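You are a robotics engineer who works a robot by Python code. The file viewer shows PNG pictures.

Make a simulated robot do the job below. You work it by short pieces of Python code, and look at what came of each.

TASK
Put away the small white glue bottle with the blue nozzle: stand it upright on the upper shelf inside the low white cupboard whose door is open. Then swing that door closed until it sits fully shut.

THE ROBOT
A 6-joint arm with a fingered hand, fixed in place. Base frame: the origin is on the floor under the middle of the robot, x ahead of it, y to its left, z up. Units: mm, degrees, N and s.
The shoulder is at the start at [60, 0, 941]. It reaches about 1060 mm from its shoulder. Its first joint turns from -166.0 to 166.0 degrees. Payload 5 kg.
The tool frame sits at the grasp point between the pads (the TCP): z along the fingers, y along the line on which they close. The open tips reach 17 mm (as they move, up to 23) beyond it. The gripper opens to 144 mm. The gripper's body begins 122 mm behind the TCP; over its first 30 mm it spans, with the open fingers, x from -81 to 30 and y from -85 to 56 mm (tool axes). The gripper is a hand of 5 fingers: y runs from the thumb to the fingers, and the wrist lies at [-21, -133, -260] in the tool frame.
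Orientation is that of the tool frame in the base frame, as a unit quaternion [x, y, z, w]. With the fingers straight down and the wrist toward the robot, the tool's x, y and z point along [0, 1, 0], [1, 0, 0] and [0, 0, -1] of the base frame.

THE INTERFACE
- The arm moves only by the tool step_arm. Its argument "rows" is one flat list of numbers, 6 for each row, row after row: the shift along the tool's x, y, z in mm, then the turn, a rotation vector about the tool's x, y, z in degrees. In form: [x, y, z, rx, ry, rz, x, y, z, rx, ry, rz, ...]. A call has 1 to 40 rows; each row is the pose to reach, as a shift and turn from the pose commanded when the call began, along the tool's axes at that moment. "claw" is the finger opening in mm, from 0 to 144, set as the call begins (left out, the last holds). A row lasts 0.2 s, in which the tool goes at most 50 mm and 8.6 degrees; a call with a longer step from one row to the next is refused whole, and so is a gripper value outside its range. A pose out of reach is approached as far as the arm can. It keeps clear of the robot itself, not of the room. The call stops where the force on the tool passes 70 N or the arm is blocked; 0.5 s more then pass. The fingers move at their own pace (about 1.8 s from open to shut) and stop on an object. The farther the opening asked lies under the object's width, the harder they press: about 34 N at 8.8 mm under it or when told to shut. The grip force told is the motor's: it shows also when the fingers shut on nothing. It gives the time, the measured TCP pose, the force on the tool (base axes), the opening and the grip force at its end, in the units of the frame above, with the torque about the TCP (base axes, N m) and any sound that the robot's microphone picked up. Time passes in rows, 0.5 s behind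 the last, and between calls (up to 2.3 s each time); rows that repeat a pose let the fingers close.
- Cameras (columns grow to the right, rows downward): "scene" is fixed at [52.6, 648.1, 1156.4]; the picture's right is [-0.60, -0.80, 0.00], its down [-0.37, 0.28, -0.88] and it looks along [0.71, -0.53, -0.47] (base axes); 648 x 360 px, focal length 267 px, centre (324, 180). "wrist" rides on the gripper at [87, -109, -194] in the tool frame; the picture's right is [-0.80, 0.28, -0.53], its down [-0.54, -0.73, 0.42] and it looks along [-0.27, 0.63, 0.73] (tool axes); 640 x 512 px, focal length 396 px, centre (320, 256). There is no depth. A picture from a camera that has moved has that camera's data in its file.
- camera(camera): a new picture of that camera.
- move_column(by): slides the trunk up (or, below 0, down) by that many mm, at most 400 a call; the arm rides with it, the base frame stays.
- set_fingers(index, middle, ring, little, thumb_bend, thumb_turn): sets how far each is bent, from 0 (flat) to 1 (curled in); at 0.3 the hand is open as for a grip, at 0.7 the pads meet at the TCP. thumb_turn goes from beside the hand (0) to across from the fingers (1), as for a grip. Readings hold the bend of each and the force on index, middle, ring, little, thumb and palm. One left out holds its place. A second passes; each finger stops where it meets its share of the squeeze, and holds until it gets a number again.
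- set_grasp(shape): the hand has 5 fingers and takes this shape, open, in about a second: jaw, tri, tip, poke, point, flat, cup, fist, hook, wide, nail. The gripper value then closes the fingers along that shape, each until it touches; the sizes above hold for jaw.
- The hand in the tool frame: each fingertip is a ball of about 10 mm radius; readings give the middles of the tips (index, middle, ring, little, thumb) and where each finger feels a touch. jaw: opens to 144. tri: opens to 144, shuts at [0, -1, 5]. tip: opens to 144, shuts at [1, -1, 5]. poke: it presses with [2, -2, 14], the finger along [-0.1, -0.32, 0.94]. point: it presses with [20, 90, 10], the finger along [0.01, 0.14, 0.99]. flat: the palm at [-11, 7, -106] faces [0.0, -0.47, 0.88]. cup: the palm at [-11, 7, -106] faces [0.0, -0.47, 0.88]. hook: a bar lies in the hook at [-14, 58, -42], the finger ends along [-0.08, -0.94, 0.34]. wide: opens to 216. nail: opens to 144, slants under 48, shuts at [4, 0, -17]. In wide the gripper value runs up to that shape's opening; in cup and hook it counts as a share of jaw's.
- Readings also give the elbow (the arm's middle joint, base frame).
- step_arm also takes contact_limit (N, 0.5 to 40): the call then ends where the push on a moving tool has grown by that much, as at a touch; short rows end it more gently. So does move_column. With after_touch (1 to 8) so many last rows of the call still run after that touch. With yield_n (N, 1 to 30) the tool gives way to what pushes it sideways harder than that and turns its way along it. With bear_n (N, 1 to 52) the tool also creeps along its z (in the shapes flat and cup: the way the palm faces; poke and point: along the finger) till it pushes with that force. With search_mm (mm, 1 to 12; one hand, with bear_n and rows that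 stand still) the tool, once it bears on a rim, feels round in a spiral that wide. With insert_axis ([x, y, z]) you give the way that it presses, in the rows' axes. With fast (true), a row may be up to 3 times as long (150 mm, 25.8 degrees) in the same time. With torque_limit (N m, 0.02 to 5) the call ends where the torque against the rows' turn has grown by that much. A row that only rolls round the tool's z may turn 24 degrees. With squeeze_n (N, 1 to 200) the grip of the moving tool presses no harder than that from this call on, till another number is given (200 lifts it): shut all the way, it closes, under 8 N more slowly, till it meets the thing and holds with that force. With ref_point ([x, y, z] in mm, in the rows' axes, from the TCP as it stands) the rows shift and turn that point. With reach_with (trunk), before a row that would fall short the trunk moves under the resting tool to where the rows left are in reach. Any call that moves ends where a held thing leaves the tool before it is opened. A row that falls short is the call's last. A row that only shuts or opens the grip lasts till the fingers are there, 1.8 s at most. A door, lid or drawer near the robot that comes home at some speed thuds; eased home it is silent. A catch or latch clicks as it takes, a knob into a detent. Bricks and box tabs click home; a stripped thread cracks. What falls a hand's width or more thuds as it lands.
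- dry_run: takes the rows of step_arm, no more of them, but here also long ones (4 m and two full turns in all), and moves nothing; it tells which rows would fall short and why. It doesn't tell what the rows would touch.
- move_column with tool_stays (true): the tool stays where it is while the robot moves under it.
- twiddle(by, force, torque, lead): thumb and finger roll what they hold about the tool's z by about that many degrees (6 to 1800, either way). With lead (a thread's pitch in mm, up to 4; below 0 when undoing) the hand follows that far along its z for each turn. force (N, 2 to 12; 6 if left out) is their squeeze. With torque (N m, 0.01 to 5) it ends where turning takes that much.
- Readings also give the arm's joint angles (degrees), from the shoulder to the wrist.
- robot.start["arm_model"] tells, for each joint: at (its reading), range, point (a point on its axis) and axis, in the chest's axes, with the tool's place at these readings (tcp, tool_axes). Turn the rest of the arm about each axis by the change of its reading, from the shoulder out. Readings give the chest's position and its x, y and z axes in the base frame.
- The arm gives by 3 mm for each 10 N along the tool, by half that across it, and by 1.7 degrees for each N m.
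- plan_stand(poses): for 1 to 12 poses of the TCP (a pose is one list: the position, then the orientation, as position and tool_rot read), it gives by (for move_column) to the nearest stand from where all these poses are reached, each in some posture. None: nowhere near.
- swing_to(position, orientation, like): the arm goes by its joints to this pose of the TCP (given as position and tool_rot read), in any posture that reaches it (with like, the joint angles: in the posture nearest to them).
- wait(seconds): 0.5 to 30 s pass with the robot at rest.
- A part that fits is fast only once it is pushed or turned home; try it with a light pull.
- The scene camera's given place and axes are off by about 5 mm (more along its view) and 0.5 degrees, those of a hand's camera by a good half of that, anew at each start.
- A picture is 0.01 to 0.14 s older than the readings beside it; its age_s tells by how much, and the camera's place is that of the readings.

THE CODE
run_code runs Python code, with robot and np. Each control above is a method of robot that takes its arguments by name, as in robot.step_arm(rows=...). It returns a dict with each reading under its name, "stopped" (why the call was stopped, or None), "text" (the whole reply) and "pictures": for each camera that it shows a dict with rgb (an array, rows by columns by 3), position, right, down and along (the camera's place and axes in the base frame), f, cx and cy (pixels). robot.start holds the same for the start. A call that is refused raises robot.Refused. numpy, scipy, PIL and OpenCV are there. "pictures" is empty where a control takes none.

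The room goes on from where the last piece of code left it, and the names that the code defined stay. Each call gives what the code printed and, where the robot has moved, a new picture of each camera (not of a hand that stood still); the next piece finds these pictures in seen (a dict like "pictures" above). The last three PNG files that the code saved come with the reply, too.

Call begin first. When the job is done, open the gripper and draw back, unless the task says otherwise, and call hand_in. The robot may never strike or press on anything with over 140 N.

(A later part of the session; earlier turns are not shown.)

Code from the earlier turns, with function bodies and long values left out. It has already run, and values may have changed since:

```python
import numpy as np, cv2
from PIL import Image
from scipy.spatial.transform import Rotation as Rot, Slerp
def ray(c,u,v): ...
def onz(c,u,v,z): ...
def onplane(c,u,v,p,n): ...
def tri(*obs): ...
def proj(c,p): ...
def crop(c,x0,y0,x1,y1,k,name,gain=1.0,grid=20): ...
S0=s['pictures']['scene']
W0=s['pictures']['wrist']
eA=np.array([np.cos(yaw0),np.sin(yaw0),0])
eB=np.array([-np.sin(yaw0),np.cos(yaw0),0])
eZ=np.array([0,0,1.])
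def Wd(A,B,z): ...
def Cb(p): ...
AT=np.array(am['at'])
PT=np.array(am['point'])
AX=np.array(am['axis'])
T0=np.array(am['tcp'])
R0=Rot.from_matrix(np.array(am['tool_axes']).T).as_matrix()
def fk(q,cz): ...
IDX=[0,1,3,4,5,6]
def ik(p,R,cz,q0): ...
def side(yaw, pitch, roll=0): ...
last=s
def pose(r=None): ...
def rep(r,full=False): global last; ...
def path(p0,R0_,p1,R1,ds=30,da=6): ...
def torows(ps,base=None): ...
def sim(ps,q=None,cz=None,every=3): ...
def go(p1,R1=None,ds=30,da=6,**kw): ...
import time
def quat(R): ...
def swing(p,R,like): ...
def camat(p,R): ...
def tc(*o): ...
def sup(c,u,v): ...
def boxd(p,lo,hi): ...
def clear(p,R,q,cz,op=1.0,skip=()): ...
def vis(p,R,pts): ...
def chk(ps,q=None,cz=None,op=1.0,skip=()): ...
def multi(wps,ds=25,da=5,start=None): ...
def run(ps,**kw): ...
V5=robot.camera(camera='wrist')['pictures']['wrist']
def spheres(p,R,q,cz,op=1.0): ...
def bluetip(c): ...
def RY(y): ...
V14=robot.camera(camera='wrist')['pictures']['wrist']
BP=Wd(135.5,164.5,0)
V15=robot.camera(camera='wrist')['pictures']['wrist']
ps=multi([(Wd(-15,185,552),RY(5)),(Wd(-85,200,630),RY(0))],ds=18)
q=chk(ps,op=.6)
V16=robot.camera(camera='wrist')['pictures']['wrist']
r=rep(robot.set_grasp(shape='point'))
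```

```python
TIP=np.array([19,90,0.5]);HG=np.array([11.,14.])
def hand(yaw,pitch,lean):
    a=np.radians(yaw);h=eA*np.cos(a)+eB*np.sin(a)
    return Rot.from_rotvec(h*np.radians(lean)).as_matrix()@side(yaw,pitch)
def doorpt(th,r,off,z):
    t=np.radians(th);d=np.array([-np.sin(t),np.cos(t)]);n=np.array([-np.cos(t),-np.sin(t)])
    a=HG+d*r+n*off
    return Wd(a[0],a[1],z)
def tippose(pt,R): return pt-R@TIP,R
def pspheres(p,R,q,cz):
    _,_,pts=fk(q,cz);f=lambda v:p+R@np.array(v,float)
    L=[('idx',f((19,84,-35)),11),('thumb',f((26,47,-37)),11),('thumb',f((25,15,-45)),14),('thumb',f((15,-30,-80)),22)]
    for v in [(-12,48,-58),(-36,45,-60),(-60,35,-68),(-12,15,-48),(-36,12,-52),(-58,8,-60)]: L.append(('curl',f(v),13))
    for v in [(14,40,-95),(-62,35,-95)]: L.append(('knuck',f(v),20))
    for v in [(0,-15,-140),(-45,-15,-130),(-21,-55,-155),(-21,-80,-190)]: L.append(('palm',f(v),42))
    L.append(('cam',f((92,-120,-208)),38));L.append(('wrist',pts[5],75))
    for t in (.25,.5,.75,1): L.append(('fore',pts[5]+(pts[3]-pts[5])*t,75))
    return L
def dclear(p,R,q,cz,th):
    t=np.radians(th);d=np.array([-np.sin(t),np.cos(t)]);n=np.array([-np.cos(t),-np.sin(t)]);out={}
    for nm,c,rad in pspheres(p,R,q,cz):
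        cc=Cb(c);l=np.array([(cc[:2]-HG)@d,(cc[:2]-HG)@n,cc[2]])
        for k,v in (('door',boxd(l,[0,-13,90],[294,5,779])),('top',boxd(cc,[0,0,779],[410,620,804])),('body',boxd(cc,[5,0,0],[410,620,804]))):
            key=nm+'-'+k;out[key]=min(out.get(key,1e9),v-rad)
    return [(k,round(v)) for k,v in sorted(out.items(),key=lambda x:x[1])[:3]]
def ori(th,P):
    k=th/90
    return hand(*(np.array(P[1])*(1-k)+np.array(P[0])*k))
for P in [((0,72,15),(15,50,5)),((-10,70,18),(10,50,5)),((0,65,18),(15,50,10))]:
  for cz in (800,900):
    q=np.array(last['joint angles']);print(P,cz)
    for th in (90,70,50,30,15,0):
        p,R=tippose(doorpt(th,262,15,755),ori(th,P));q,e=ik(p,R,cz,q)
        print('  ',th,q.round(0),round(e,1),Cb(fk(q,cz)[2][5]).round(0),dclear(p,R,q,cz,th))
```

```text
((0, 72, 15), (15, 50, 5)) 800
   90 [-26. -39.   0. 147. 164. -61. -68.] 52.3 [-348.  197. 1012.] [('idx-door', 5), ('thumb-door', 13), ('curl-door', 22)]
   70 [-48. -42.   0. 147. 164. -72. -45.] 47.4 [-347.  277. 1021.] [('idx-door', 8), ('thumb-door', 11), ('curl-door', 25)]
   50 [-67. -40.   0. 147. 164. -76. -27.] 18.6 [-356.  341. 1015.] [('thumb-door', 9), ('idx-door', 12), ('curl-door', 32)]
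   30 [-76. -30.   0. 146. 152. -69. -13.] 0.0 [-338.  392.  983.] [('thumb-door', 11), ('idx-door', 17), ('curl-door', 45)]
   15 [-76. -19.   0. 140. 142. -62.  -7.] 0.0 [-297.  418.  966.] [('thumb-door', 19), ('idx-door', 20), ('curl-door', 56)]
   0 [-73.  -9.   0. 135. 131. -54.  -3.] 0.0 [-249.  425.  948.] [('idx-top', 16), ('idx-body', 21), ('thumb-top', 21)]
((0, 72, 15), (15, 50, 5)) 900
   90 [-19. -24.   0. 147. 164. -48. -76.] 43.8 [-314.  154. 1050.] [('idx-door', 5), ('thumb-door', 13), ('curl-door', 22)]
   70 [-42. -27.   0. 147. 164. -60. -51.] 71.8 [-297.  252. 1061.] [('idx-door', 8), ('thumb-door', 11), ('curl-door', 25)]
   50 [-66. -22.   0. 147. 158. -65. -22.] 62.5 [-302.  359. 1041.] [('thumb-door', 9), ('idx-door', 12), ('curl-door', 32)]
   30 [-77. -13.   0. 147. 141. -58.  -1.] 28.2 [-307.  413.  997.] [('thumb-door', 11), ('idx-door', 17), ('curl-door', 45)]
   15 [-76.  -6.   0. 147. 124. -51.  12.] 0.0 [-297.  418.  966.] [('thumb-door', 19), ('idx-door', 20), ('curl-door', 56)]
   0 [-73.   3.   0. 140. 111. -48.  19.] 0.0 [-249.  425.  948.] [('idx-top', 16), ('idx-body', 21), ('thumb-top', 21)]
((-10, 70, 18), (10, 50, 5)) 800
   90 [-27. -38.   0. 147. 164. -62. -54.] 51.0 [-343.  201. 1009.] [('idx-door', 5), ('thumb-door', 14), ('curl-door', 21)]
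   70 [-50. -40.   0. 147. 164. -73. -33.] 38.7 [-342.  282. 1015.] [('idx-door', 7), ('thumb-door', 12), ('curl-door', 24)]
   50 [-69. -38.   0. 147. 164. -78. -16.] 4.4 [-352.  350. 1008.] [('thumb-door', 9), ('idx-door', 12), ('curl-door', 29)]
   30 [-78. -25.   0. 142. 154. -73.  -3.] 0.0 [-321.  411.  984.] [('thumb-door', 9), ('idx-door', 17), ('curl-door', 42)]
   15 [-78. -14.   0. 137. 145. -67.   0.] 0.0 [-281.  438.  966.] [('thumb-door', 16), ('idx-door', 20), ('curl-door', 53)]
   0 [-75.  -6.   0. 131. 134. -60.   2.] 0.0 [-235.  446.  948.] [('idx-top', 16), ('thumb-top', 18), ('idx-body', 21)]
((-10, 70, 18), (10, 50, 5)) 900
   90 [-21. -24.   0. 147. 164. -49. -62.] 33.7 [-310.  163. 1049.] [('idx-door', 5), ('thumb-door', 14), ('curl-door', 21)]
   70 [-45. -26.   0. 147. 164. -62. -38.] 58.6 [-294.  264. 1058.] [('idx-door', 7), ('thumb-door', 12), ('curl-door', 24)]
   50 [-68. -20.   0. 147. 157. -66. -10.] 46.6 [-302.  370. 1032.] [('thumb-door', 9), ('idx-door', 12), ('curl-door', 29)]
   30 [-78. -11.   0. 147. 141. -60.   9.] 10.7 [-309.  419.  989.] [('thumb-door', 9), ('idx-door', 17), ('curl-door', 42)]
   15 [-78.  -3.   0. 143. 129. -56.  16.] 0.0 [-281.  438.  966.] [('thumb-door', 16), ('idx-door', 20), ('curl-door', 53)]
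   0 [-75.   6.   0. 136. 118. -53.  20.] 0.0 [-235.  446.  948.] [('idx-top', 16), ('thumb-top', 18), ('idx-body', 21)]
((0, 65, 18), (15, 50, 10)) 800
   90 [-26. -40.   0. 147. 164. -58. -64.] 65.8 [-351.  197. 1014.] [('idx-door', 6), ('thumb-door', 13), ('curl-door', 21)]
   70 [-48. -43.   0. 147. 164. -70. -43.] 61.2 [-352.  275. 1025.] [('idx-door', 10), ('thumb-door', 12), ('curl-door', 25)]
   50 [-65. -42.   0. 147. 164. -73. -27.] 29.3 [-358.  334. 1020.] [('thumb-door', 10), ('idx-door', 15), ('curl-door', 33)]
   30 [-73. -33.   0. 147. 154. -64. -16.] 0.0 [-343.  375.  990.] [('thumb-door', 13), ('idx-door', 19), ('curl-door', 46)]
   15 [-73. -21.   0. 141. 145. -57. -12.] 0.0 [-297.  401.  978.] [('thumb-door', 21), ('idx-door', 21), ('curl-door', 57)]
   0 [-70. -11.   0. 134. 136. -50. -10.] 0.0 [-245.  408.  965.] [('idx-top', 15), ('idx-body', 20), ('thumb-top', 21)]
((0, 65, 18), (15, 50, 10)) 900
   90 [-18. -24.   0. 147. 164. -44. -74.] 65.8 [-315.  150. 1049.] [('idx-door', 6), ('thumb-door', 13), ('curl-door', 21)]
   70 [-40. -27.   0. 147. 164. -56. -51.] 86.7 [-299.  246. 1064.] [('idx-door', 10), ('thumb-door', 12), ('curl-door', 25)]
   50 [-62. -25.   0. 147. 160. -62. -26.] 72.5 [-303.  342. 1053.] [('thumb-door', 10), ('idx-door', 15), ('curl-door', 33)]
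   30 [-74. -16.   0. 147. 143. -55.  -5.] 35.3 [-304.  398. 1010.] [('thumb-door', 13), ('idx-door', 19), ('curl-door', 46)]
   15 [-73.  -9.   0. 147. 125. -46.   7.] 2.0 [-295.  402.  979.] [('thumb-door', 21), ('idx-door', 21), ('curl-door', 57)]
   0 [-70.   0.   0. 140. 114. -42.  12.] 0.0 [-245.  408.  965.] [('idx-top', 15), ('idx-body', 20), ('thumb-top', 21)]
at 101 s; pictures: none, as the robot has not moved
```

```python
def evalP(P,cz,r0,r1,verbose=False,z=755):
    q=np.array([-50,-25,0,135,140,-60,-20.]);sc=1e9
    for th in (90,70,50,30,15,0):
        rr=r1+(r0-r1)*th/90
        p,R=tippose(doorpt(th,rr,15,z),ori(th,P));q,e=ik(p,R,cz,q)
        dc=[x for x in dclear(p,R,q,cz,th) if x[0]!='idx-door']
        m=min(147-q[3],164-abs(q[4]),abs(q[5])-15,dc[0][1]*0.5)-e
        sc=min(sc,m)
        if verbose: print('  ',th,q.round(0),round(e,1),Cb(fk(q,cz)[2][5]).round(0),dclear(p,R,q,cz,th))
        elif sc<0: break
    return sc
t0=time.time();best=[];rng=np.random.default_rng(1)
while time.time()-t0<45:
    x=rng.uniform([-50,55,5,-15,40,0,680,170,220],[10,90,30,30,65,20,920,265,265])
    sc=evalP((x[0:3],x[3:6]),*x[6:]);best.append((sc,x))
best.sort(key=lambda a:-a[0]);print(len(best))
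for sc,x in best[:4]:
    print(round(sc,1),x.round(0));evalP((x[0:3],x[3:6]),*x[6:],verbose=True)
```

```text
1108
3.0 [-35.  70.  13.  -4.  48.  18. 882. 223. 245.]
   90 [-35. -11.   0. 136. 161. -66. -17.] 0.0 [-221.  208. 1030.] [('idx-door', 0), ('thumb-door', 11), ('curl-door', 25)]
   70 [-50. -17.   0. 143. 159. -67.  -5.] 0.0 [-261.  291. 1022.] [('idx-door', 2), ('thumb-door', 12), ('curl-door', 12)]
   50 [-64. -15.   0. 143. 157. -68.   8.] 0.0 [-272.  362. 1012.] [('curl-door', 8), ('idx-door', 8), ('thumb-door', 11)]
   30 [-72.  -8.   0. 139. 151. -64.  15.] 0.0 [-257.  413. 1001.] [('thumb-door', 10), ('idx-door', 16), ('curl-door', 21)]
   15 [-73.  -2.   0. 134. 144. -59.  17.] 0.0 [-231.  433.  992.] [('thumb-door', 14), ('idx-door', 20), ('curl-door', 34)]
   0 [-71.   4.   0. 129. 135. -53.  17.] 0.0 [-196.  435.  982.] [('thumb-top', 11), ('thumb-body', 16), ('idx-top', 17)]
2.5 [-36.  66.  10.  -1.  50.  16. 847. 244. 245.]
   90 [-38. -16.   0. 138. 160. -72. -10.] 0.0 [-240.  228. 1014.] [('idx-door', -2), ('thumb-door', 10), ('curl-door', 26)]
   70 [-55. -22.   0. 143. 161. -76.   2.] 0.0 [-276.  313. 1008.] [('idx-door', 0), ('thumb-door', 11), ('curl-door', 12)]
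   50 [-69. -18.   0. 142. 160. -76.  11.] 0.0 [-282.  382. 1001.] [('idx-door', 7), ('thumb-door', 9), ('curl-door', 11)]
   30 [-74. -11.   0. 137. 154. -71.  14.] 0.0 [-263.  426.  994.] [('thumb-door', 9), ('idx-door', 15), ('curl-door', 24)]
   15 [-74.  -5.   0. 132. 147. -65.  12.] 0.0 [-235.  439.  988.] [('thumb-door', 13), ('idx-door', 20), ('curl-door', 37)]
   0 [-70.  -0.   0. 128. 140. -56.   8.] 0.0 [-200.  432.  981.] [('thumb-top', 11), ('idx-top', 16), ('thumb-body', 16)]
2.5 [-48.  65.   5.  -3.  58.  19. 902. 221. 258.]
   90 [-41.   5.   0. 130. 158. -75.  11.] 0.0 [-157.  242.  995.] [('idx-door', -2), ('thumb-door', 7), ('curl-door', 29)]
   70 [-54.  -4.   0. 138. 159. -73.  14.] 0.0 [-212.  321. 1001.] [('idx-door', -2), ('thumb-door', 10), ('curl-door', 18)]
   50 [-66.  -5.   0. 138. 159. -72.  16.] 0.0 [-237.  386. 1006.] [('idx-door', 5), ('curl-door', 8), ('thumb-door', 9)]
   30 [-72.  -2.   0. 134. 156. -67.  13.] 0.0 [-229.  427. 1011.] [('thumb-door', 11), ('idx-door', 13), ('curl-door', 22)]
   15 [-72.   2.   0. 130. 152. -61.   7.] 0.0 [-205.  438. 1014.] [('thumb-door', 13), ('idx-door', 17), ('curl-door', 40)]
   0 [-68.   6.   0. 125. 148. -52.  -3.] 0.0 [-168.  428. 1016.] [('thumb-top', 5), ('thumb-body', 10), ('idx-top', 12)]
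2.5 [-39.  56.  10.   7.  47.   9. 788. 263. 220.]
   90 [-43. -25.   0. 141. 158. -80.   3.] 0.0 [-276.  257.  983.] [('idx-door', -5), ('thumb-door', 9), ('curl-door', 26)]
   70 [-62. -29.   0. 144. 160. -87.  14.] 0.0 [-306.  341.  977.] [('idx-door', -3), ('thumb-door', 9), ('curl-door', 11)]
   50 [-74. -24.   0. 142. 158. -86.  18.] 0.0 [-307.  401.  970.] [('thumb-door', 6), ('idx-door', 6), ('curl-door', 9)]
   30 [-77. -17.   0. 138. 151. -78.  14.] 0.0 [-287.  428.  963.] [('thumb-door', 5), ('idx-door', 16), ('curl-door', 19)]
   15 [-74. -13.   0. 135. 143. -68.   8.] 0.0 [-261.  426.  958.] [('thumb-door', 13), ('idx-door', 21), ('curl-door', 34)]
   0 [-69. -10.   0. 133. 134. -55.  -1.] 0.0 [-231.  403.  953.] [('idx-top', 17), ('thumb-top', 17), ('idx-body', 22)]
at 101 s; pictures: none, as the robot has not moved
```

```python
AXn=np.array([a/np.linalg.norm(a) if np.linalg.norm(a)>0 else a for a in AX])
KS=[np.array([[0,-a[2],a[1]],[a[2],0,-a[0]],[-a[1],a[0],0]]) for a in AXn];K2=[k@k for k in KS];I3=np.eye(3)
def fkj(q,cz):
    R=I3;t=np.array([0.2,1.0,cz]);pts=[];axs=[]
    for i in range(7):
        pts.append(R@PT[i]+t);axs.append(R@AXn[i])
        if i==2: continue
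        a=np.radians(q[i]-AT[i]);Ri=I3+np.sin(a)*KS[i]+(1-np.cos(a))*K2[i]
        t=t+R@(PT[i]-Ri@PT[i]);R=R@Ri
    return R@T0+t,R@R0,np.array(pts),np.array(axs)
def fk(q,cz): return fkj(q,cz)[:3]
def ikf(p,R,cz,q0):
    q=np.array(q0,float)
    for it in range(30):
        pp,RR,pts,axs=fkj(q,cz);E=R@RR.T
        e=np.r_[p-pp,150*np.array([E[2,1]-E[1,2],E[0,2]-E[2,0],E[1,0]-E[0,1]])]
        if np.linalg.norm(e)<.05: break
        J=np.r_[np.cross(axs[IDX],pp-pts[IDX]).T,300*axs[IDX].T]
        d=np.linalg.solve(J.T@J+4*np.eye(6),J.T@e);d*=min(1,.35/np.abs(d).max());q[IDX]+=np.degrees(d)
    return q,np.linalg.norm(e)
def knot(th,X):
    K=np.array(X[:12]).reshape(3,4)
    return np.array([np.interp(th,[0,45,90],K[::-1,j]) for j in range(4)])
def dpose(th,X,off=15,z=757):
    y,pt,ln,rr=knot(th,X);return tippose(doorpt(th,rr,off,z),hand(y,pt,ln))
def ev(X,verbose=False):
    q=np.array([-40,-12,0,135,150,-60,-10.]);cz=X[12];ms=[]
    for th in (90,75,60,45,30,15,0):
        p,R=dpose(th,X);q,e=ikf(p,R,cz,q);dc0=dclear(p,R,q,cz,th)
        dc=[x for x in dc0 if x[0]!='idx-door'];di=[x[1] for x in dc0 if x[0]=='idx-door']
        ms.append(min(147-q[3],164-abs(q[4]),abs(q[5])-15,dc[0][1]*0.5,(di[0]+8) if di else 99)-e)
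        if verbose: print('  ',th,q.round(0),round(e,1),Cb(fk(q,cz)[2][5]).round(0),dc0)
    return min(ms)+0.1*np.mean(ms)
X=np.array([-35,70,13,223,-20,62,15,234,-4,48,18,245,882.]);sc=ev(X)
lo=np.array([-70,40,0,160]*3+[700]);hi=np.array([30,95,40,262]*3+[980]);sg=np.array([5,4,3,10]*3+[15])
t0=time.time();n=0
while time.time()-t0<50:
    Y=np.clip(X+rng.normal(size=13)*sg*(rng.random(13)<.35)*rng.choice([.4,1]),lo,hi);s2=ev(Y);n+=1
    if s2>=sc: X,sc=Y,s2
print(n,sc,X.round(0));ev(X,True)
```

```text
3039 8.548434812275806 [-53.  66.  18. 201. -34.  64.  20. 233.  -1.  42.  26. 256. 980.]
   90 [-35.   9.   0. 131. 156. -56.   8.] 0.0 [-162.  198. 1038.] [('idx-door', 0), ('thumb-door', 16), ('curl-door', 29)]
   75 [-43.   4.   0. 137. 155. -55.  11.] 0.0 [-194.  255. 1038.] [('idx-door', 1), ('thumb-door', 16), ('curl-door', 24)]
   60 [-53.   2.   0. 139. 156. -56.  15.] 0.0 [-211.  313. 1038.] [('idx-door', 5), ('curl-door', 16), ('thumb-door', 16)]
   45 [-61.   4.   0. 137. 156. -57.  17.] 0.0 [-210.  365. 1038.] [('idx-door', 10), ('thumb-door', 16), ('curl-door', 16)]
   30 [-69.   5.   0. 138. 144. -51.  26.] 0.0 [-231.  407. 1023.] [('thumb-door', 16), ('idx-door', 16), ('curl-door', 21)]
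   15 [-71.   8.   0. 138. 127. -44.  35.] 0.0 [-235.  422. 1006.] [('thumb-door', 19), ('idx-door', 22), ('curl-door', 39)]
   0 [-69.  12.   0. 137. 103. -37.  48.] 0.0 [-222.  409.  987.] [('thumb-top', 16), ('idx-top', 19), ('thumb-body', 21)]
at 101 s; pictures: none, as the robot has not moved
```

```python
X=np.array([-53,66,18,201,-34,64,20,233,-1,42,26,256,980.])
def chk2(ps,th=90,q=None,cz=None,every=2):
    q=np.array(last['joint angles']) if q is None else q;cz=cz or last['chest position'][2]
    for i,(p,R) in enumerate(ps):
        q,e=ikf(p,R,cz,q)
        if i%every==0 or i==len(ps)-1: print(i,'tip',Cb(p+R@TIP).round(0),q.round(0),round(e,1),dclear(p,R,q,cz,th[i] if np.ndim(th) else th))
    return q
r=rep(robot.move_column(by=80))
ps=multi([dpose(90,X,off=35,z=830)],ds=20,da=4)
q=chk2(ps)
chk2(multi([dpose(90,X,off=35,z=757)],start=ps[-1]),q=q,every=1)
print(robot.dry_run(rows=torows(ps))['text'])
```

```text
t 102.9 stop None cup [ -84.1  197.8 1000.9] F [ 0.4 -0.4  1.2] T [0.02, 0.01, -0.02] w 0.1 g 0.1
   q [-59.2, -26.6, 0.0, 145.2, 124.2, -58.5, 2.2] cz 982.6 ff [0.0, 0.0, 0.0, 0.0, 0.1, 0.0]
0 tip [ -79.   97. 1001.] [-58. -25.   0. 145. 126. -59.   3.] 0.0 [('curl-top', 232), ('idx-top', 234), ('curl-door', 234)]
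2 tip [-95.  76. 975.] [-55. -22.   0. 143. 132. -60.   4.] 0.0 [('curl-door', 214), ('idx-door', 217), ('idx-top', 219)]
4 tip [-111.   56.  949.] [-52. -19.   0. 141. 137. -61.   5.] 0.0 [('idx-door', 189), ('curl-door', 193), ('knuck-door', 204)]
6 tip [-128.   38.  924.] [-48. -15.   0. 139. 142. -62.   5.] 0.0 [('idx-door', 163), ('curl-door', 171), ('thumb-door', 182)]
8 tip [-144.   21.  900.] [-45. -11.   0. 136. 147. -62.   4.] 0.0 [('idx-door', 139), ('curl-door', 149), ('thumb-door', 156)]
10 tip [-160.    6.  876.] [-41.  -7.   0. 134. 152. -63.   3.] 0.0 [('idx-door', 116), ('curl-door', 128), ('thumb-door', 132)]
12 tip [-175.   -8.  852.] [-36.  -3.   0. 131. 157. -64.   2.] 0.0 [('idx-door', 94), ('curl-door', 108), ('thumb-door', 110)]
14 tip [-190.  -21.  830.] [-32.   2.   0. 127. 163. -65.   1.] 0.0 [('idx-door', 75), ('curl-door', 88), ('thumb-door', 89)]
0 tip [-190.  -21.  806.] [-32.   4.   0. 128. 160. -62.   3.] 0.0 [('idx-door', 52), ('thumb-door', 64), ('curl-door', 65)]
1 tip [-190.  -21.  781.] [-32.   7.   0. 129. 157. -58.   4.] 0.0 [('idx-door', 30), ('thumb-door', 40), ('curl-door', 42)]
2 tip [-190.  -21.  757.] [-32.  10.   0. 130. 154. -55.   7.] 0.0 [('idx-door', 13), ('thumb-door', 16), ('curl-door', 18)]
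every row is in reach
fingertips at the last pose, as now bent (base frame): [[512.0, 48.0, 832.0], [461.0, 132.0, 920.0], [439.0, 138.0, 920.0], [422.0, 143.0, 918.0], [507.0, 80.0, 881.0]]
at 103 s; pictures: scene, wrist
```

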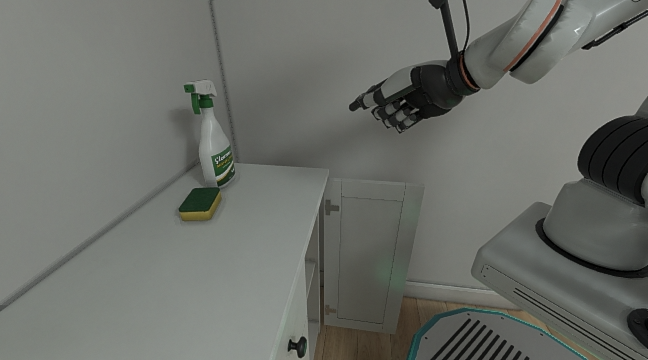

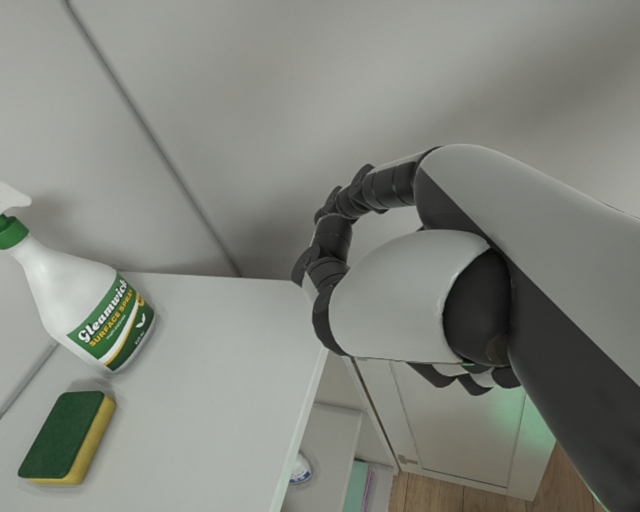

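```python
print(last['fingertips'],last['bend'])
ps=multi([dpose(90,X,off=35,z=815)],ds=20,da=4)
r=run(ps);print(r['fingertips'],r['bend'])
p,R=pose();print([Cb(p+R@np.array(t)).round(0) for t in r['fingertips']])
V17=robot.camera(camera='wrist')['pictures']['wrist']
Sx=robot.camera(camera='scene')['pictures']['scene'];crop(Sx,300,60,500,240,5,'s.png',1.4)
```

```text
[[19.0, 88.9, 0.0], [-13.7, -10.7, -80.4], [-34.9, -13.2, -89.4], [-51.9, -13.9, -93.9], [25.4, 43.8, -37.6]] [0.28, 1.0, 1.0, 1.0, 0.99, 0.87]
t 106.4 stop None cup [-131.5   46.   835.9] F [ 0.  -0.8  0.8] T [0.01, 0.03, 0.03] w 0.1 g 0.0
   q [-32.2, 2.7, 0.0, 127.9, 161.3, -63.3, 1.7] cz 982.6 ff [0.0, 0.0, 0.0, 0.0, 0.1, 0.0]
    {"joints allow a turn about the tool's z of": [0.0, -50.0]}
[[19.0, 88.9, 0.0], [-13.7, -10.7, -80.4], [-34.9, -13.2, -89.4], [-51.9, -13.9, -93.9], [25.4, 43.8, -37.6]] [0.28, 1.0, 1.0, 1.0, 0.99, 0.87]
[array([-190.,  -20.,  816.]), array([-167.,   75.,  904.]), array([-179.,   95.,  904.]), array([-188.,  110.,  902.]), array([-171.,    6.,  865.])]
at 106 s; pictures: scene, wrist, s.png
```

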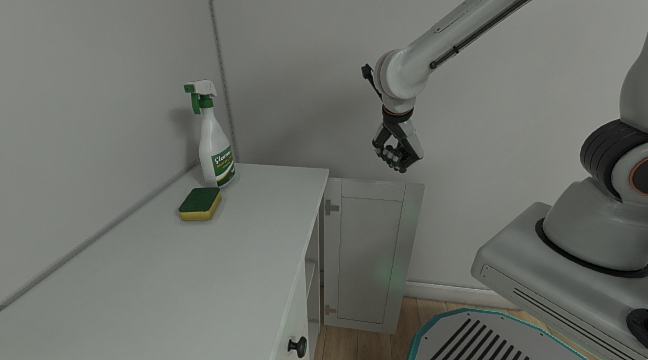

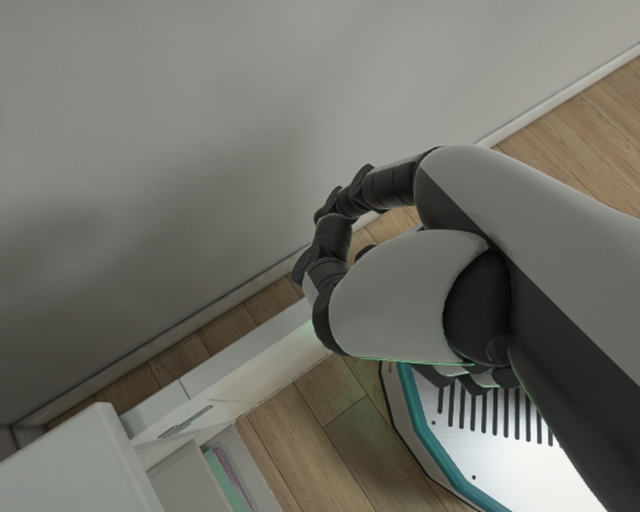

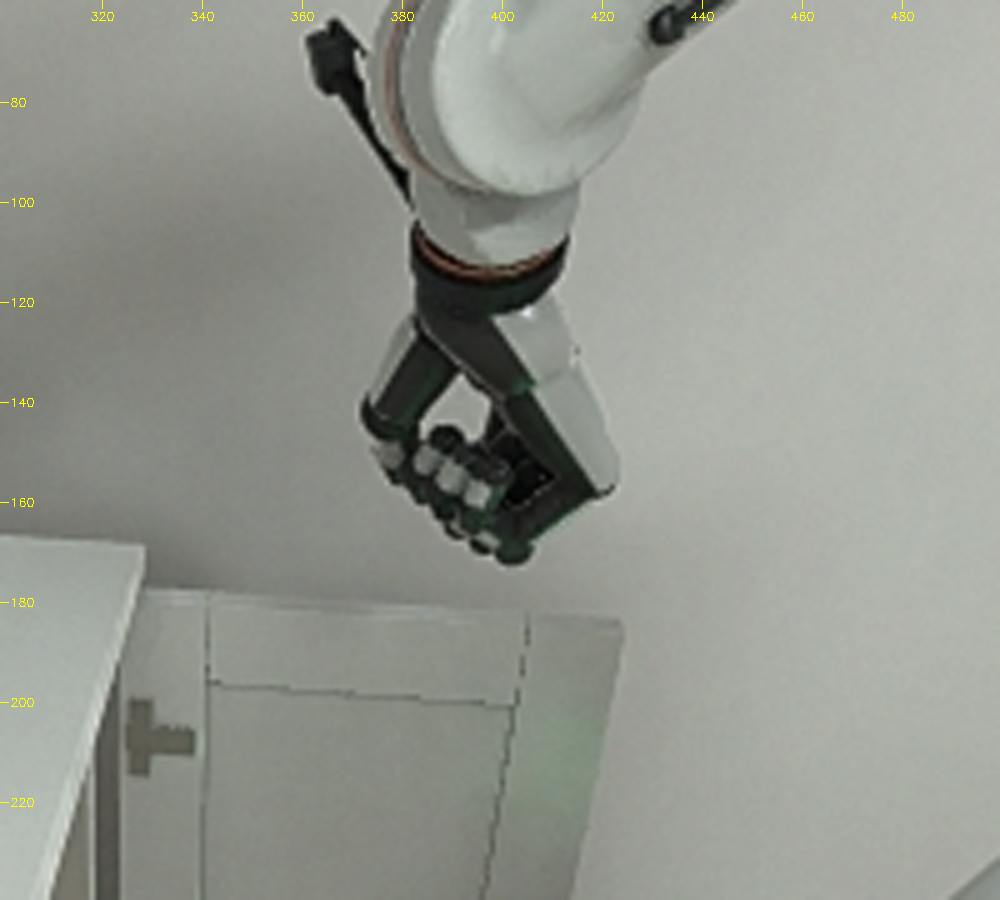

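```python
p,R=pose()
print('tips',[proj(Sx,p+R@np.array(t)).round(0) for t in last['fingertips']])
for v in [(-12,48,-58),(-36,45,-60),(-60,35,-68),(-12,15,-48),(-36,12,-52),(-58,8,-60)]: print(v,Cb(p+R@np.array(v)).round(0),proj(Sx,p+R@np.array(v)).round(0))
for B in (40,60,80): print(B,Cb(onplane(Sx,402,172.5,Wd(0,B,0),eB)).round(0))
print('seam1 inner',tc((W0,80,306),(V5,380,41),(V17,191,399)),'outer',tc((W0,97,303.5),(V5,387,33),(V17,178,379)))
print('edges',[Cb(onz(V17,u,v,778)).round(0) for u,v in[(178,379),(191,399),(305,298),(311,320)]])
crop(V17,80,260,340,512,4,'w.png',1.3)
```

```text
tips [array([392., 167.]), array([390., 151.]), array([395., 154.]), array([399., 157.]), array([388., 155.])]
(-12, 48, -58) [-200.   37.  867.] [400. 159.]
(-36, 45, -60) [-210.   58.  861.] [404. 164.]
(-60, 35, -68) [-217.   85.  861.] [408. 169.]
(-12, 15, -48) [-171.   54.  868.] [389. 160.]
(-36, 12, -52) [-181.   76.  864.] [393. 165.]
(-58, 8, -60) [-192.   97.  863.] [398. 169.]
40 [-212.   40.  828.]
60 [-208.   60.  837.]
80 [-205.   80.  847.]
seam1 inner (array([-43.6,  26.9, 776.5]), [1.6, 1.5, 3.0]) outer (array([-42.7,  10.6, 776.6]), [0.2, 2.8, 2.9])
edges [array([-46.,  10., 778.]), array([-47.,  26., 778.]), array([-151.,   10.,  778.]), array([-146.,   26.,  778.])]
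at 106 s; pictures: w.png
```

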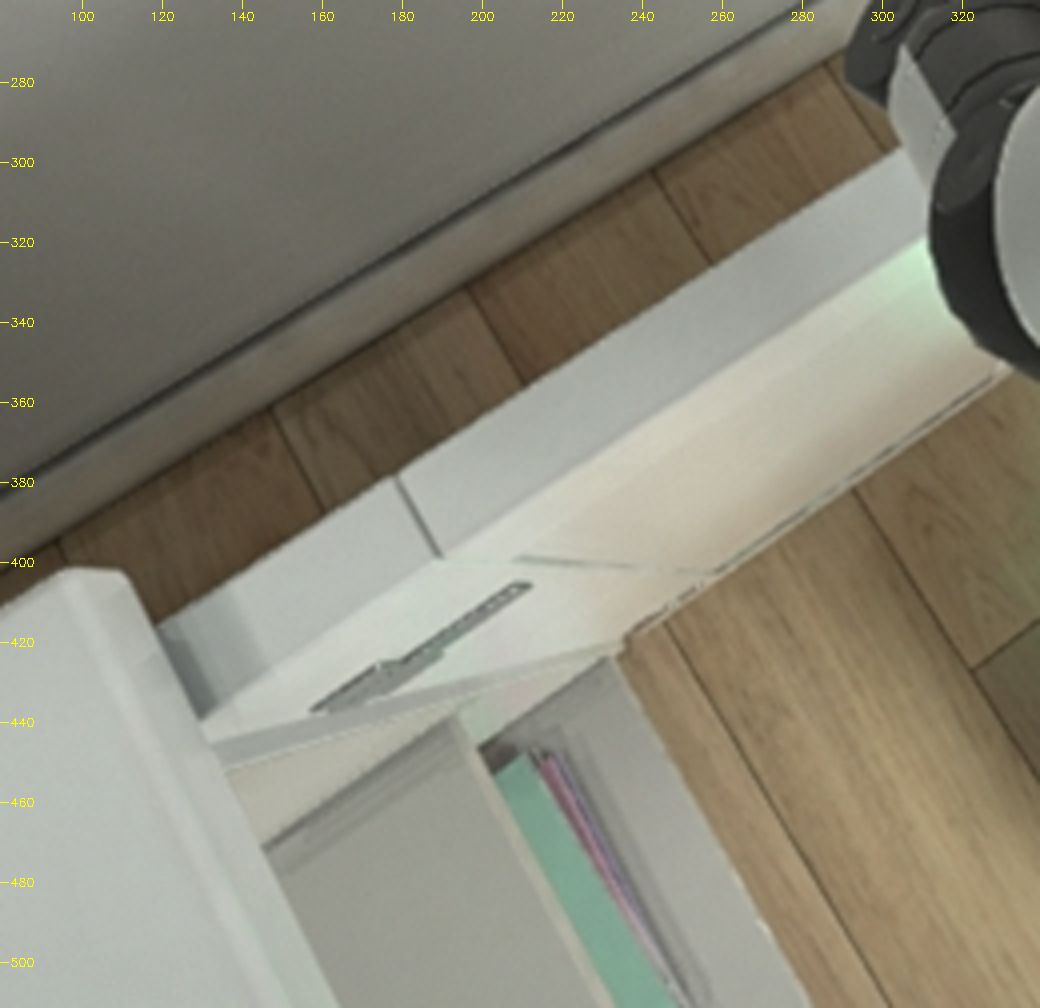

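```python
r=run(multi([dpose(90,X,off=35,z=758)],ds=10),contact_limit=3)
if r['stopped'] is None:
    ths=np.arange(88,69,-2.)
    ps=multi([dpose(90,X,off=15,z=758)],ds=5)+[dpose(t,X,off=15,z=758) for t in ths]
    r=run(ps,contact_limit=10)
p,R=pose();print([Cb(p+R@np.array(t)).round(0) for t in r['fingertips']])
```

```text
t 109.1 stop None cup [-131.    45.8  780.9] F [ 1.1  0.6 -0.1] T [0.01, -0.02, 0.01] w 0.1 g 0.0
   q [-32.2, 9.4, 0.0, 129.9, 154.3, -55.1, 6.2] cz 982.6 ff [0.0, 0.0, 0.1, 0.0, 0.1, 0.0]
    {"joints allow a turn about the tool's z of": [10.0, -50.0]}
t 114.2 stop None cup [-146.3  147.5  779.5] F [-0.1 -0.2  0.6] T [-0.02, 0.01, 0.01] w 136.4 g 0.1
   q [-46.8, 3.0, 0.0, 138.5, 154.0, -54.9, 13.8] cz 982.6 ff [0.2, 0.0, 0.0, 0.1, 0.1, 0.0]
    {'touch': [[13.1, 77.4, -21.5], None, None, None, None], "joints allow a turn about the tool's z of": [10.0, -20.0]}
[array([-195.,   74.,  758.]), array([-188.,  172.,  846.]), array([-202.,  190.,  846.]), array([-213.,  203.,  844.]), array([-181.,  103.,  808.])]
at 114 s; pictures: scene, wrist
```

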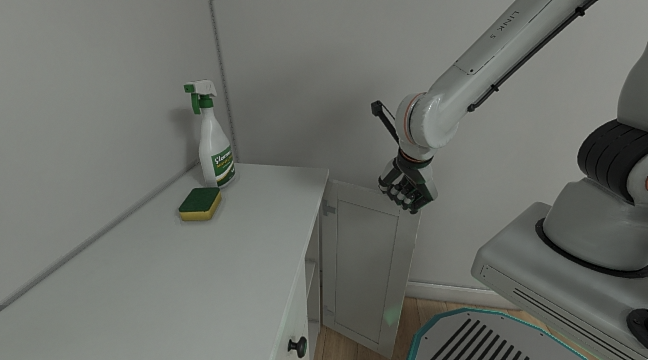

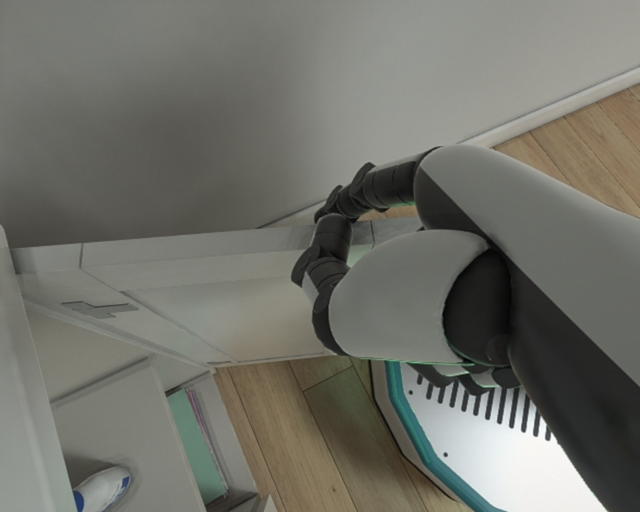

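```python
ths=np.arange(68,19,-2.)
r=run([dpose(t,X,off=15,z=758) for t in ths],contact_limit=6)
p,R=pose();print([Cb(p+R@np.array(t)).round(0) for t in r['fingertips']])
V18=robot.camera(camera='wrist')['pictures']['wrist']
```

```text
t 122.6 stop None cup [-78.4 328.5 782.1] F [ 0.9 -0.3 -0.1] T [-0.03, 0.01, -0.01] w 136.4 g 0.0
   q [-71.8, 7.4, 0.0, 138.5, 132.6, -47.2, 34.2] cz 982.8 ff [0.1, 0.0, 0.0, 0.1, 0.0, 0.0]
    {"joints allow a turn about the tool's z of": [30.0, -30.0]}
[array([-87., 241., 758.]), array([-140.,  334.,  837.]), array([-160.,  344.,  832.]), array([-175.,  352.,  826.]), array([-97., 274., 807.])]
at 123 s; pictures: scene, wrist
```

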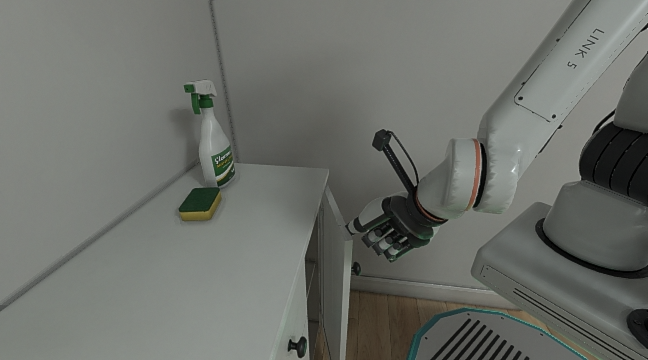

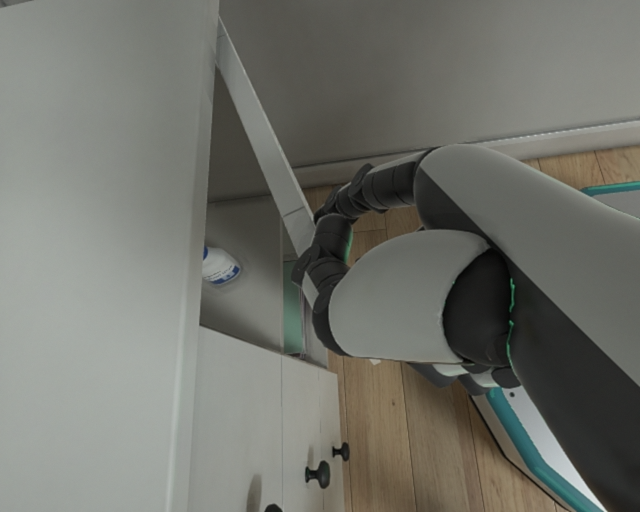

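```python
ths=list(np.arange(18,5,-1.5))+list(np.arange(5,-1.6,-0.5))
ps=[dpose(t,X,off=15,z=756) for t in ths]
chk2(ps,th=[max(t,0) for t in ths],every=6)
r=run(ps,contact_limit=5)
print(r['text'])
p,R=pose();print([Cb(p+R@np.array(t)).round(1) for t in r['fingertips']])
V19=robot.camera(camera='wrist')['pictures']['wrist']
```

```text
0 tip [-80. 244. 756.] [-72.   8.   0. 138. 130. -46.  35.] 0.0 [('thumb-door', 16), ('idx-door', 21), ('curl-door', 35)]
6 tip [-43. 260. 756.] [-71.  10.   0. 138. 117. -42.  42.] 0.0 [('thumb-door', 22), ('idx-door', 24), ('curl-door', 47)]
12 tip [-19. 267. 756.] [-70.  12.   0. 138. 108. -39.  47.] 0.0 [('idx-door', 25), ('thumb-door', 26), ('thumb-top', 29)]
18 tip [ -6. 270. 756.] [-69.  13.   0. 137. 103. -38.  50.] 0.0 [('thumb-top', 18), ('idx-top', 22), ('thumb-body', 23)]
22 tip [  3. 270. 756.] [-69.  14.   0. 136. 102. -37.  49.] 0.0 [('thumb-top', 9), ('idx-top', 13), ('thumb-body', 14)]
t 128.2 stop stopped in row 23: the force on the tool changed by as much as was asked; the commanded pose now lies on the row's line, as far along as the tool got cup [-12.6 356.8 782.3] F [-2.7  0.5  1. ] T [-0.08, -0.04, -0.25] w 136.4 g 0.1
   q [-68.9, 13.1, 0.0, 136.4, 103.8, -37.6, 49.0] cz 982.8 ff [2.5, 0.0, 0.1, 0.0, 0.1, 0.0]
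    {'touch': [[25.9, 96.0, 7.4], None, None, None, None], "joints allow a turn about the tool's z of": [30.0, -50.0], 'heard': 'click', 'stopped in row 23': "the force on the tool changed by as much as was asked; the commanded pose now lies on the row's line, as far along as the tool got"}
time_s: 128.2
position: [374.5, 441.2, 782.3]
tool_rot: [0.863, 0.239, 0.292, -0.335]
contact_force: [-2.3, -1.5, 1.0]
wrist_torque: [-0.08, -0.04, -0.25]
gripper_width: 136.4
grip_force: 0.1
shape: point
bend: [0.28, 1.0, 1.0, 1.0, 0.99, 0.87]
finger forces: [2.5, 0.0, 0.1, 0.0, 0.1, 0.0]
fingertips: [[19.7, 88.9, 0.2], [-13.7, -10.7, -80.4], [-34.9, -13.2, -89.4], [-51.9, -13.9, -93.9], [25.4, 43.8, -37.6]]
touch: [[25.9, 96.0, 7.4], -, -, -, -]
joint angles: [-68.9, 13.1, 0.0, 136.4, 103.8, -37.6, 49.0]
elbow: [103.3, 111.8, 1319.0]
joints allow a turn about the tool's z of: [30.0, -50.0]
trunk travel left (down, up): [-391.0, 199.0]
chest position: [0.4, 1.9, 982.8]
chest axes: [[1.0, 0.0, 0.0], [0.0, 1.0, -0.0013], [0.0, 0.0013, 1.0]]
heard: click
stopped in row 23: the force on the tool changed by as much as was asked; the commanded pose now lies on the row's line, as far along as the tool got
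[array([ -2.2, 270.2, 756.3]), array([-81.6, 349.5, 826.5]), array([-102.3,  356.7,  819. ]), array([-116.9,  362. ,  810.7]), array([-25.3, 298.5, 802.7])]
at 128 s; pictures: scene, wrist
```

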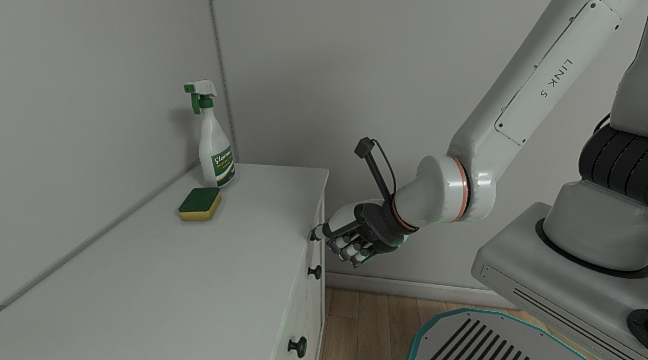

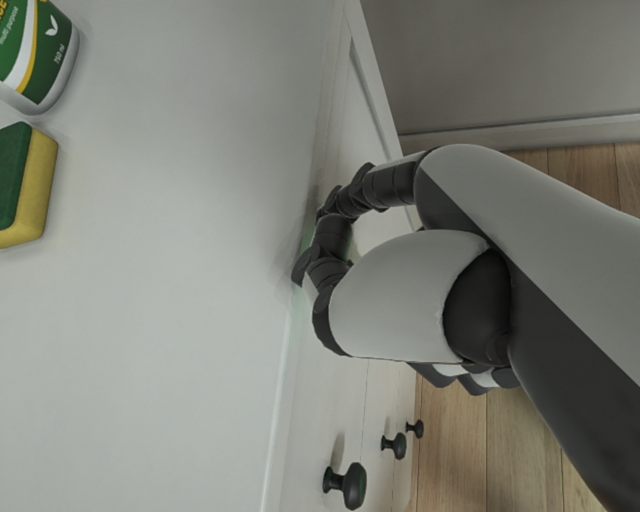

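```python
p,R=pose()
r=run(multi([(p-eA*25,R)],ds=6));print(r.get('heard'))
ps=multi([(p-eA*50+eZ*60,R)],ds=15);chk2(ps,th=0)
r=run(ps);print(r.get('heard'))
V20=robot.camera(camera='wrist')['pictures']['wrist']
Sx=robot.camera(camera='scene')['pictures']['scene'];crop(Sx,260,160,380,360,6,'s.png',1.4)
```

```text
t 129.4 stop None cup [-36.4 356.2 783.5] F [0.3 0.6 0.4] T [0.02, -0.02, -0.03] w 136.4 g 0.1
   q [-70.6, 10.3, 0.0, 140.6, 101.8, -38.3, 52.8] cz 982.8 ff [0.0, 0.1, 0.0, 0.0, 0.0, 0.0]
    {"joints allow a turn about the tool's z of": [40.0, -30.0]}
None
0 tip [-31. 269. 768.] [-71.   8.   0. 141. 105. -39.  50.] 0.0 [('thumb-top', 43), ('idx-top', 46), ('thumb-body', 48)]
2 tip [-42. 269. 792.] [-72.   3.   0. 142. 113. -40.  43.] 0.0 [('idx-top', 58), ('thumb-top', 61), ('idx-body', 63)]
4 tip [-52. 270. 815.] [-73.  -2.   0. 143. 120. -42.  36.] 0.0 [('idx-top', 75), ('idx-body', 80), ('thumb-top', 83)]
t 130.9 stop None cup [-61.2 355.8 840.8] F [-0.8 -0.1 -0.1] T [0.02, 0.01, -0.02] w 136.4 g 0.0
   q [-72.6, -1.9, 0.0, 143.0, 119.6, -41.8, 35.7] cz 982.8 ff [0.1, 0.0, 0.0, 0.0, 0.1, 0.0]
    {"joints allow a turn about the tool's z of": [30.0, -10.0]}
None
at 131 s; pictures: scene, wrist, s.png
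```

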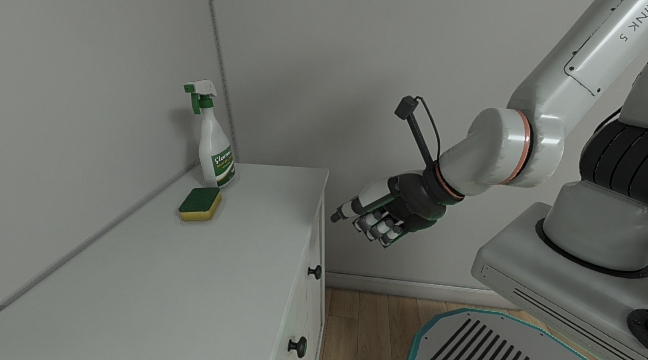

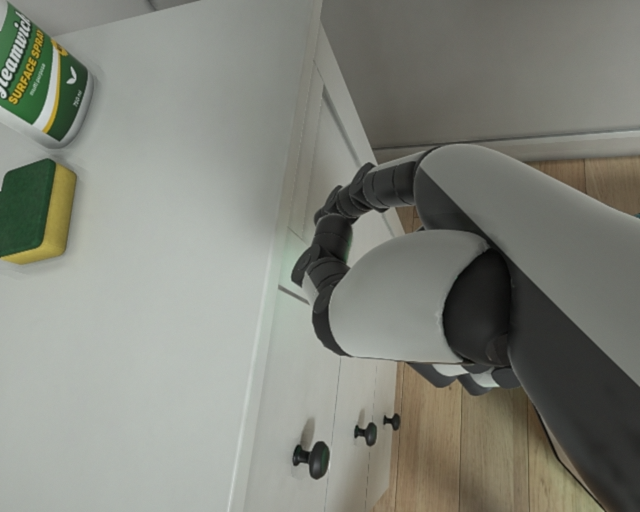

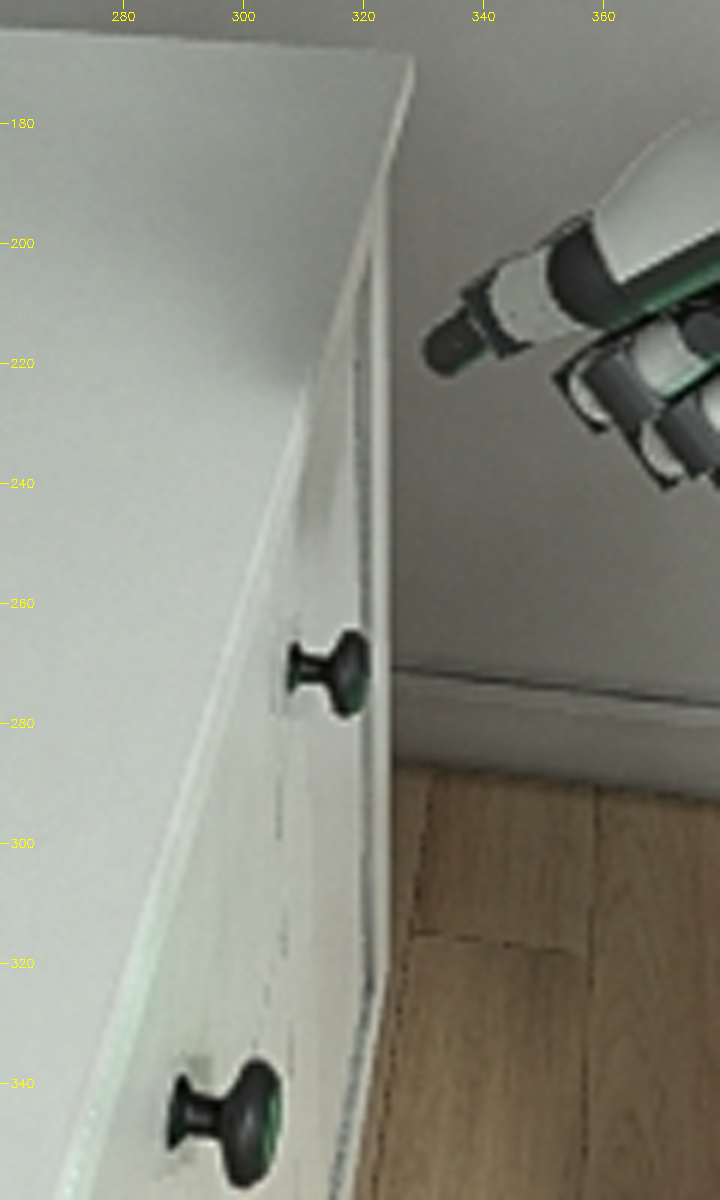

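```python
p,R=pose()
ps=multi([(Wd(-70,270,900),hand(-20,48,20))],ds=18,da=4);chk2(ps,th=0)
r=run(ps)
V21=robot.camera(camera='wrist')['pictures']['wrist']
for P in [(6,309,777),(6,309,92),(6,12,777),(6,12,92),(-15,280,685)]: print(P,proj(V21,Wd(*P)).round(0))
crop(V21,100,200,460,512,3,'w.png',1.3)
```

```text
0 tip [-57. 253. 825.] [-72.  -3.   0. 142. 125. -45.  32.] 0.0 [('idx-top', 83), ('idx-body', 88), ('thumb-top', 91)]
2 tip [-69. 224. 847.] [-70.  -5.   0. 139. 135. -52.  27.] 0.0 [('idx-top', 105), ('idx-body', 109), ('thumb-top', 112)]
4 tip [-81. 196. 869.] [-68.  -6.   0. 136. 143. -59.  24.] 0.0 [('idx-top', 129), ('idx-body', 132), ('thumb-top', 133)]
5 tip [-87. 182. 881.] [-67.  -6.   0. 135. 146. -63.  23.] 0.0 [('idx-top', 140), ('thumb-top', 144), ('idx-body', 144)]
t 132.6 stop None cup [-70.9 271.6 900.5] F [ 0.1 -0.1  0. ] T [-0.02, 0.0, 0.01] w 136.4 g 0.1
   q [-67.1, -6.8, 0.0, 135.1, 145.9, -62.6, 22.8] cz 982.8 ff [0.1, 0.0, 0.0, 0.0, 0.0, 0.0]
    {"joints allow a turn about the tool's z of": [20.0, -30.0]}
(6, 309, 777) [268. 425.]
(6, 309, 92) [366. 425.]
(6, 12, 777) [252. 152.]
(6, 12, 92) [347. 307.]
(-15, 280, 685) [313. 394.]
at 133 s; pictures: scene, wrist, w.png
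```

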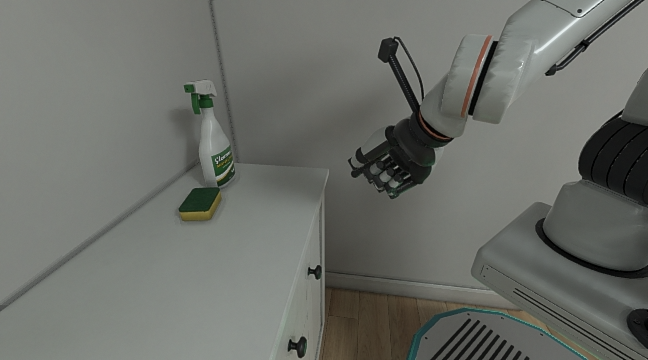

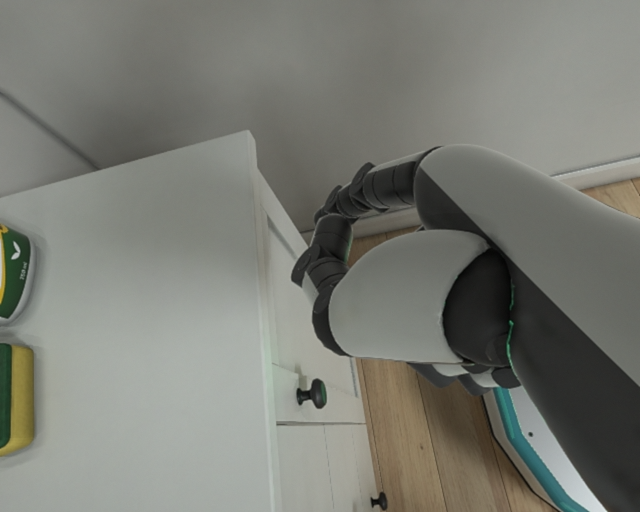

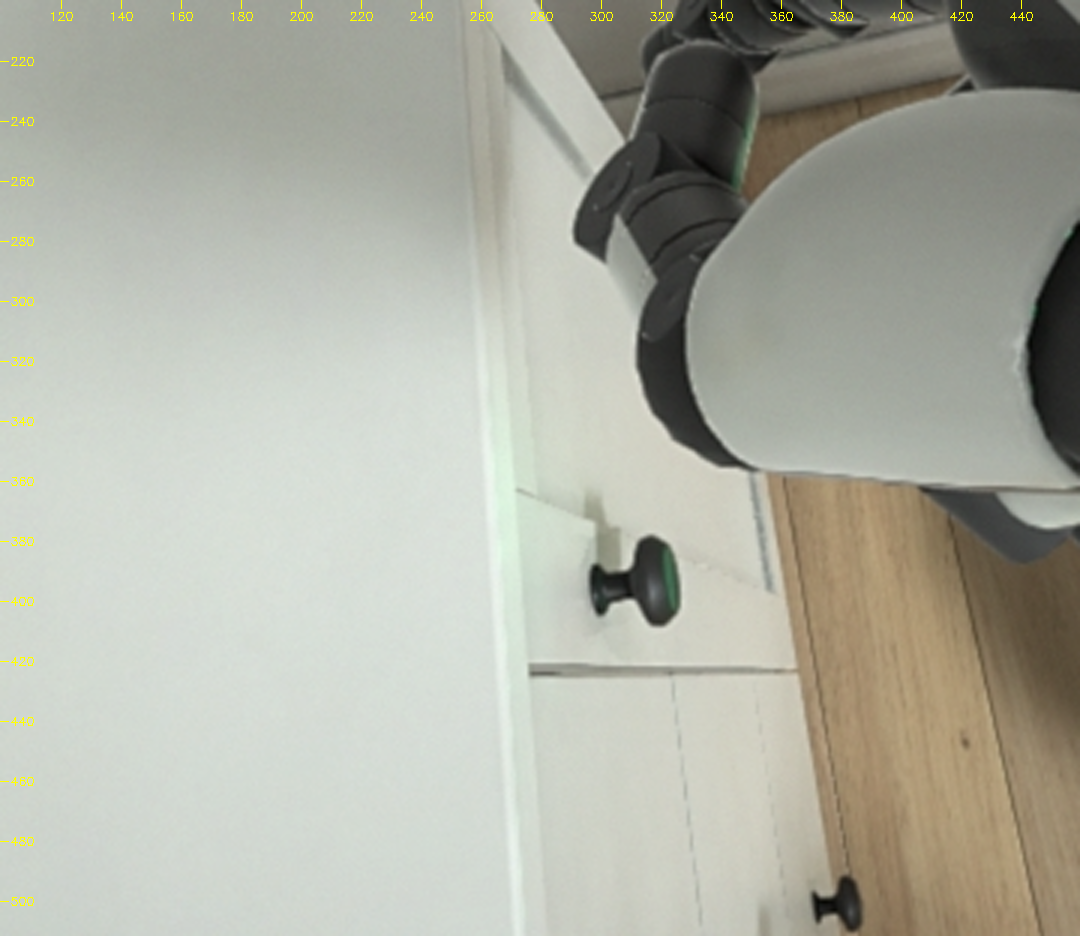

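```python
print('door knob base',tc((Sx,308.5,271),(V21,298,396)),'drawer knob base',tc((Sx,288.7,345),(V20,296,455)))
p,R=pose()
ps=multi([(Wd(-85,290,980),hand(-5,40,8))],ds=18,da=4);chk2(ps,th=0)
r=run(ps)
r=rep(robot.set_grasp(shape='jaw'))
r=rep(robot.step_arm(rows=[0]*12,claw=144))
r=rep(robot.wait(seconds=2))
Se=robot.camera(camera='scene')['pictures']['scene']
Image.fromarray(np.hstack([cv2.resize(c['rgb'][60:360,140:440],None,fx=3,fy=3,interpolation=cv2.INTER_CUBIC) for c in (S0,Se)])).save('cmp.png')
```

```text
door knob base (array([  8.9, 277.5, 663.9]), [0.6, 0.6]) drawer knob base (array([  9.3, 455.2, 665. ]), [0.5, 0.5])
0 tip [-86. 186. 901.] [-69.  -9.   0. 136. 144. -65.  23.] 0.0 [('idx-top', 154), ('idx-body', 158), ('thumb-top', 160)]
2 tip [-83. 191. 941.] [-72. -13.   0. 138. 141. -69.  23.] 0.0 [('idx-top', 184), ('idx-body', 187), ('thumb-top', 191)]
4 tip [-80. 198. 982.] [-76. -17.   0. 139. 137. -73.  21.] 0.0 [('idx-top', 217), ('idx-body', 219), ('curl-top', 221)]
t 134.0 stop None cup [-83.7 290.4 980.6] F [-0.6 -0.4  0.2] T [-0.01, 0.01, 0.0] w 136.4 g 0.0
   q [-75.8, -16.9, 0.0, 138.8, 137.9, -73.5, 21.1] cz 982.8 ff [0.0, 0.1, 0.1, 0.1, 0.0, 0.0]
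    {"joints allow a turn about the tool's z of": [30.0, -20.0]}
t 134.9 stop None cup [-83.6 290.  980.3] F [-0.3 -0.6 -0.5] T [-0.02, -0.05, -0.03] w 129.1 g 0.0
   q [-75.8, -16.9, 0.0, 138.9, 137.7, -73.4, 21.3] cz 982.8 ff [0.0, 0.0, 0.0, 0.0, 0.0, 0.0]
t 135.9 stop None cup [-83.7 290.3 980.4] F [-0.1  0.7  0. ] T [-0.02, -0.01, 0.01] w 134.7 g 0.1
   q [-75.8, -16.9, 0.0, 138.8, 137.8, -73.4, 21.2] cz 982.8 ff [0.1, 0.2, 0.0, 0.0, 0.0, 0.1]
    {'mean force': [-0.07, -0.01, 0.0], "joints allow a turn about the tool's z of": [30.0, -20.0]}
t 138.0 stop None cup [-83.7 290.3 980.4] F [-0.1  0.4  0. ] T [0.04, -0.03, -0.01] w 134.7 g 0.0
   q [-75.8, -16.9, 0.0, 138.8, 137.8, -73.4, 21.2] cz 982.8 ff [0.0, 0.0, 0.1, 0.0, 0.0, 0.0]
    {'mean force': [0.02, 0.1, -0.06]}
at 138 s; pictures: scene, wrist, cmp.png
```

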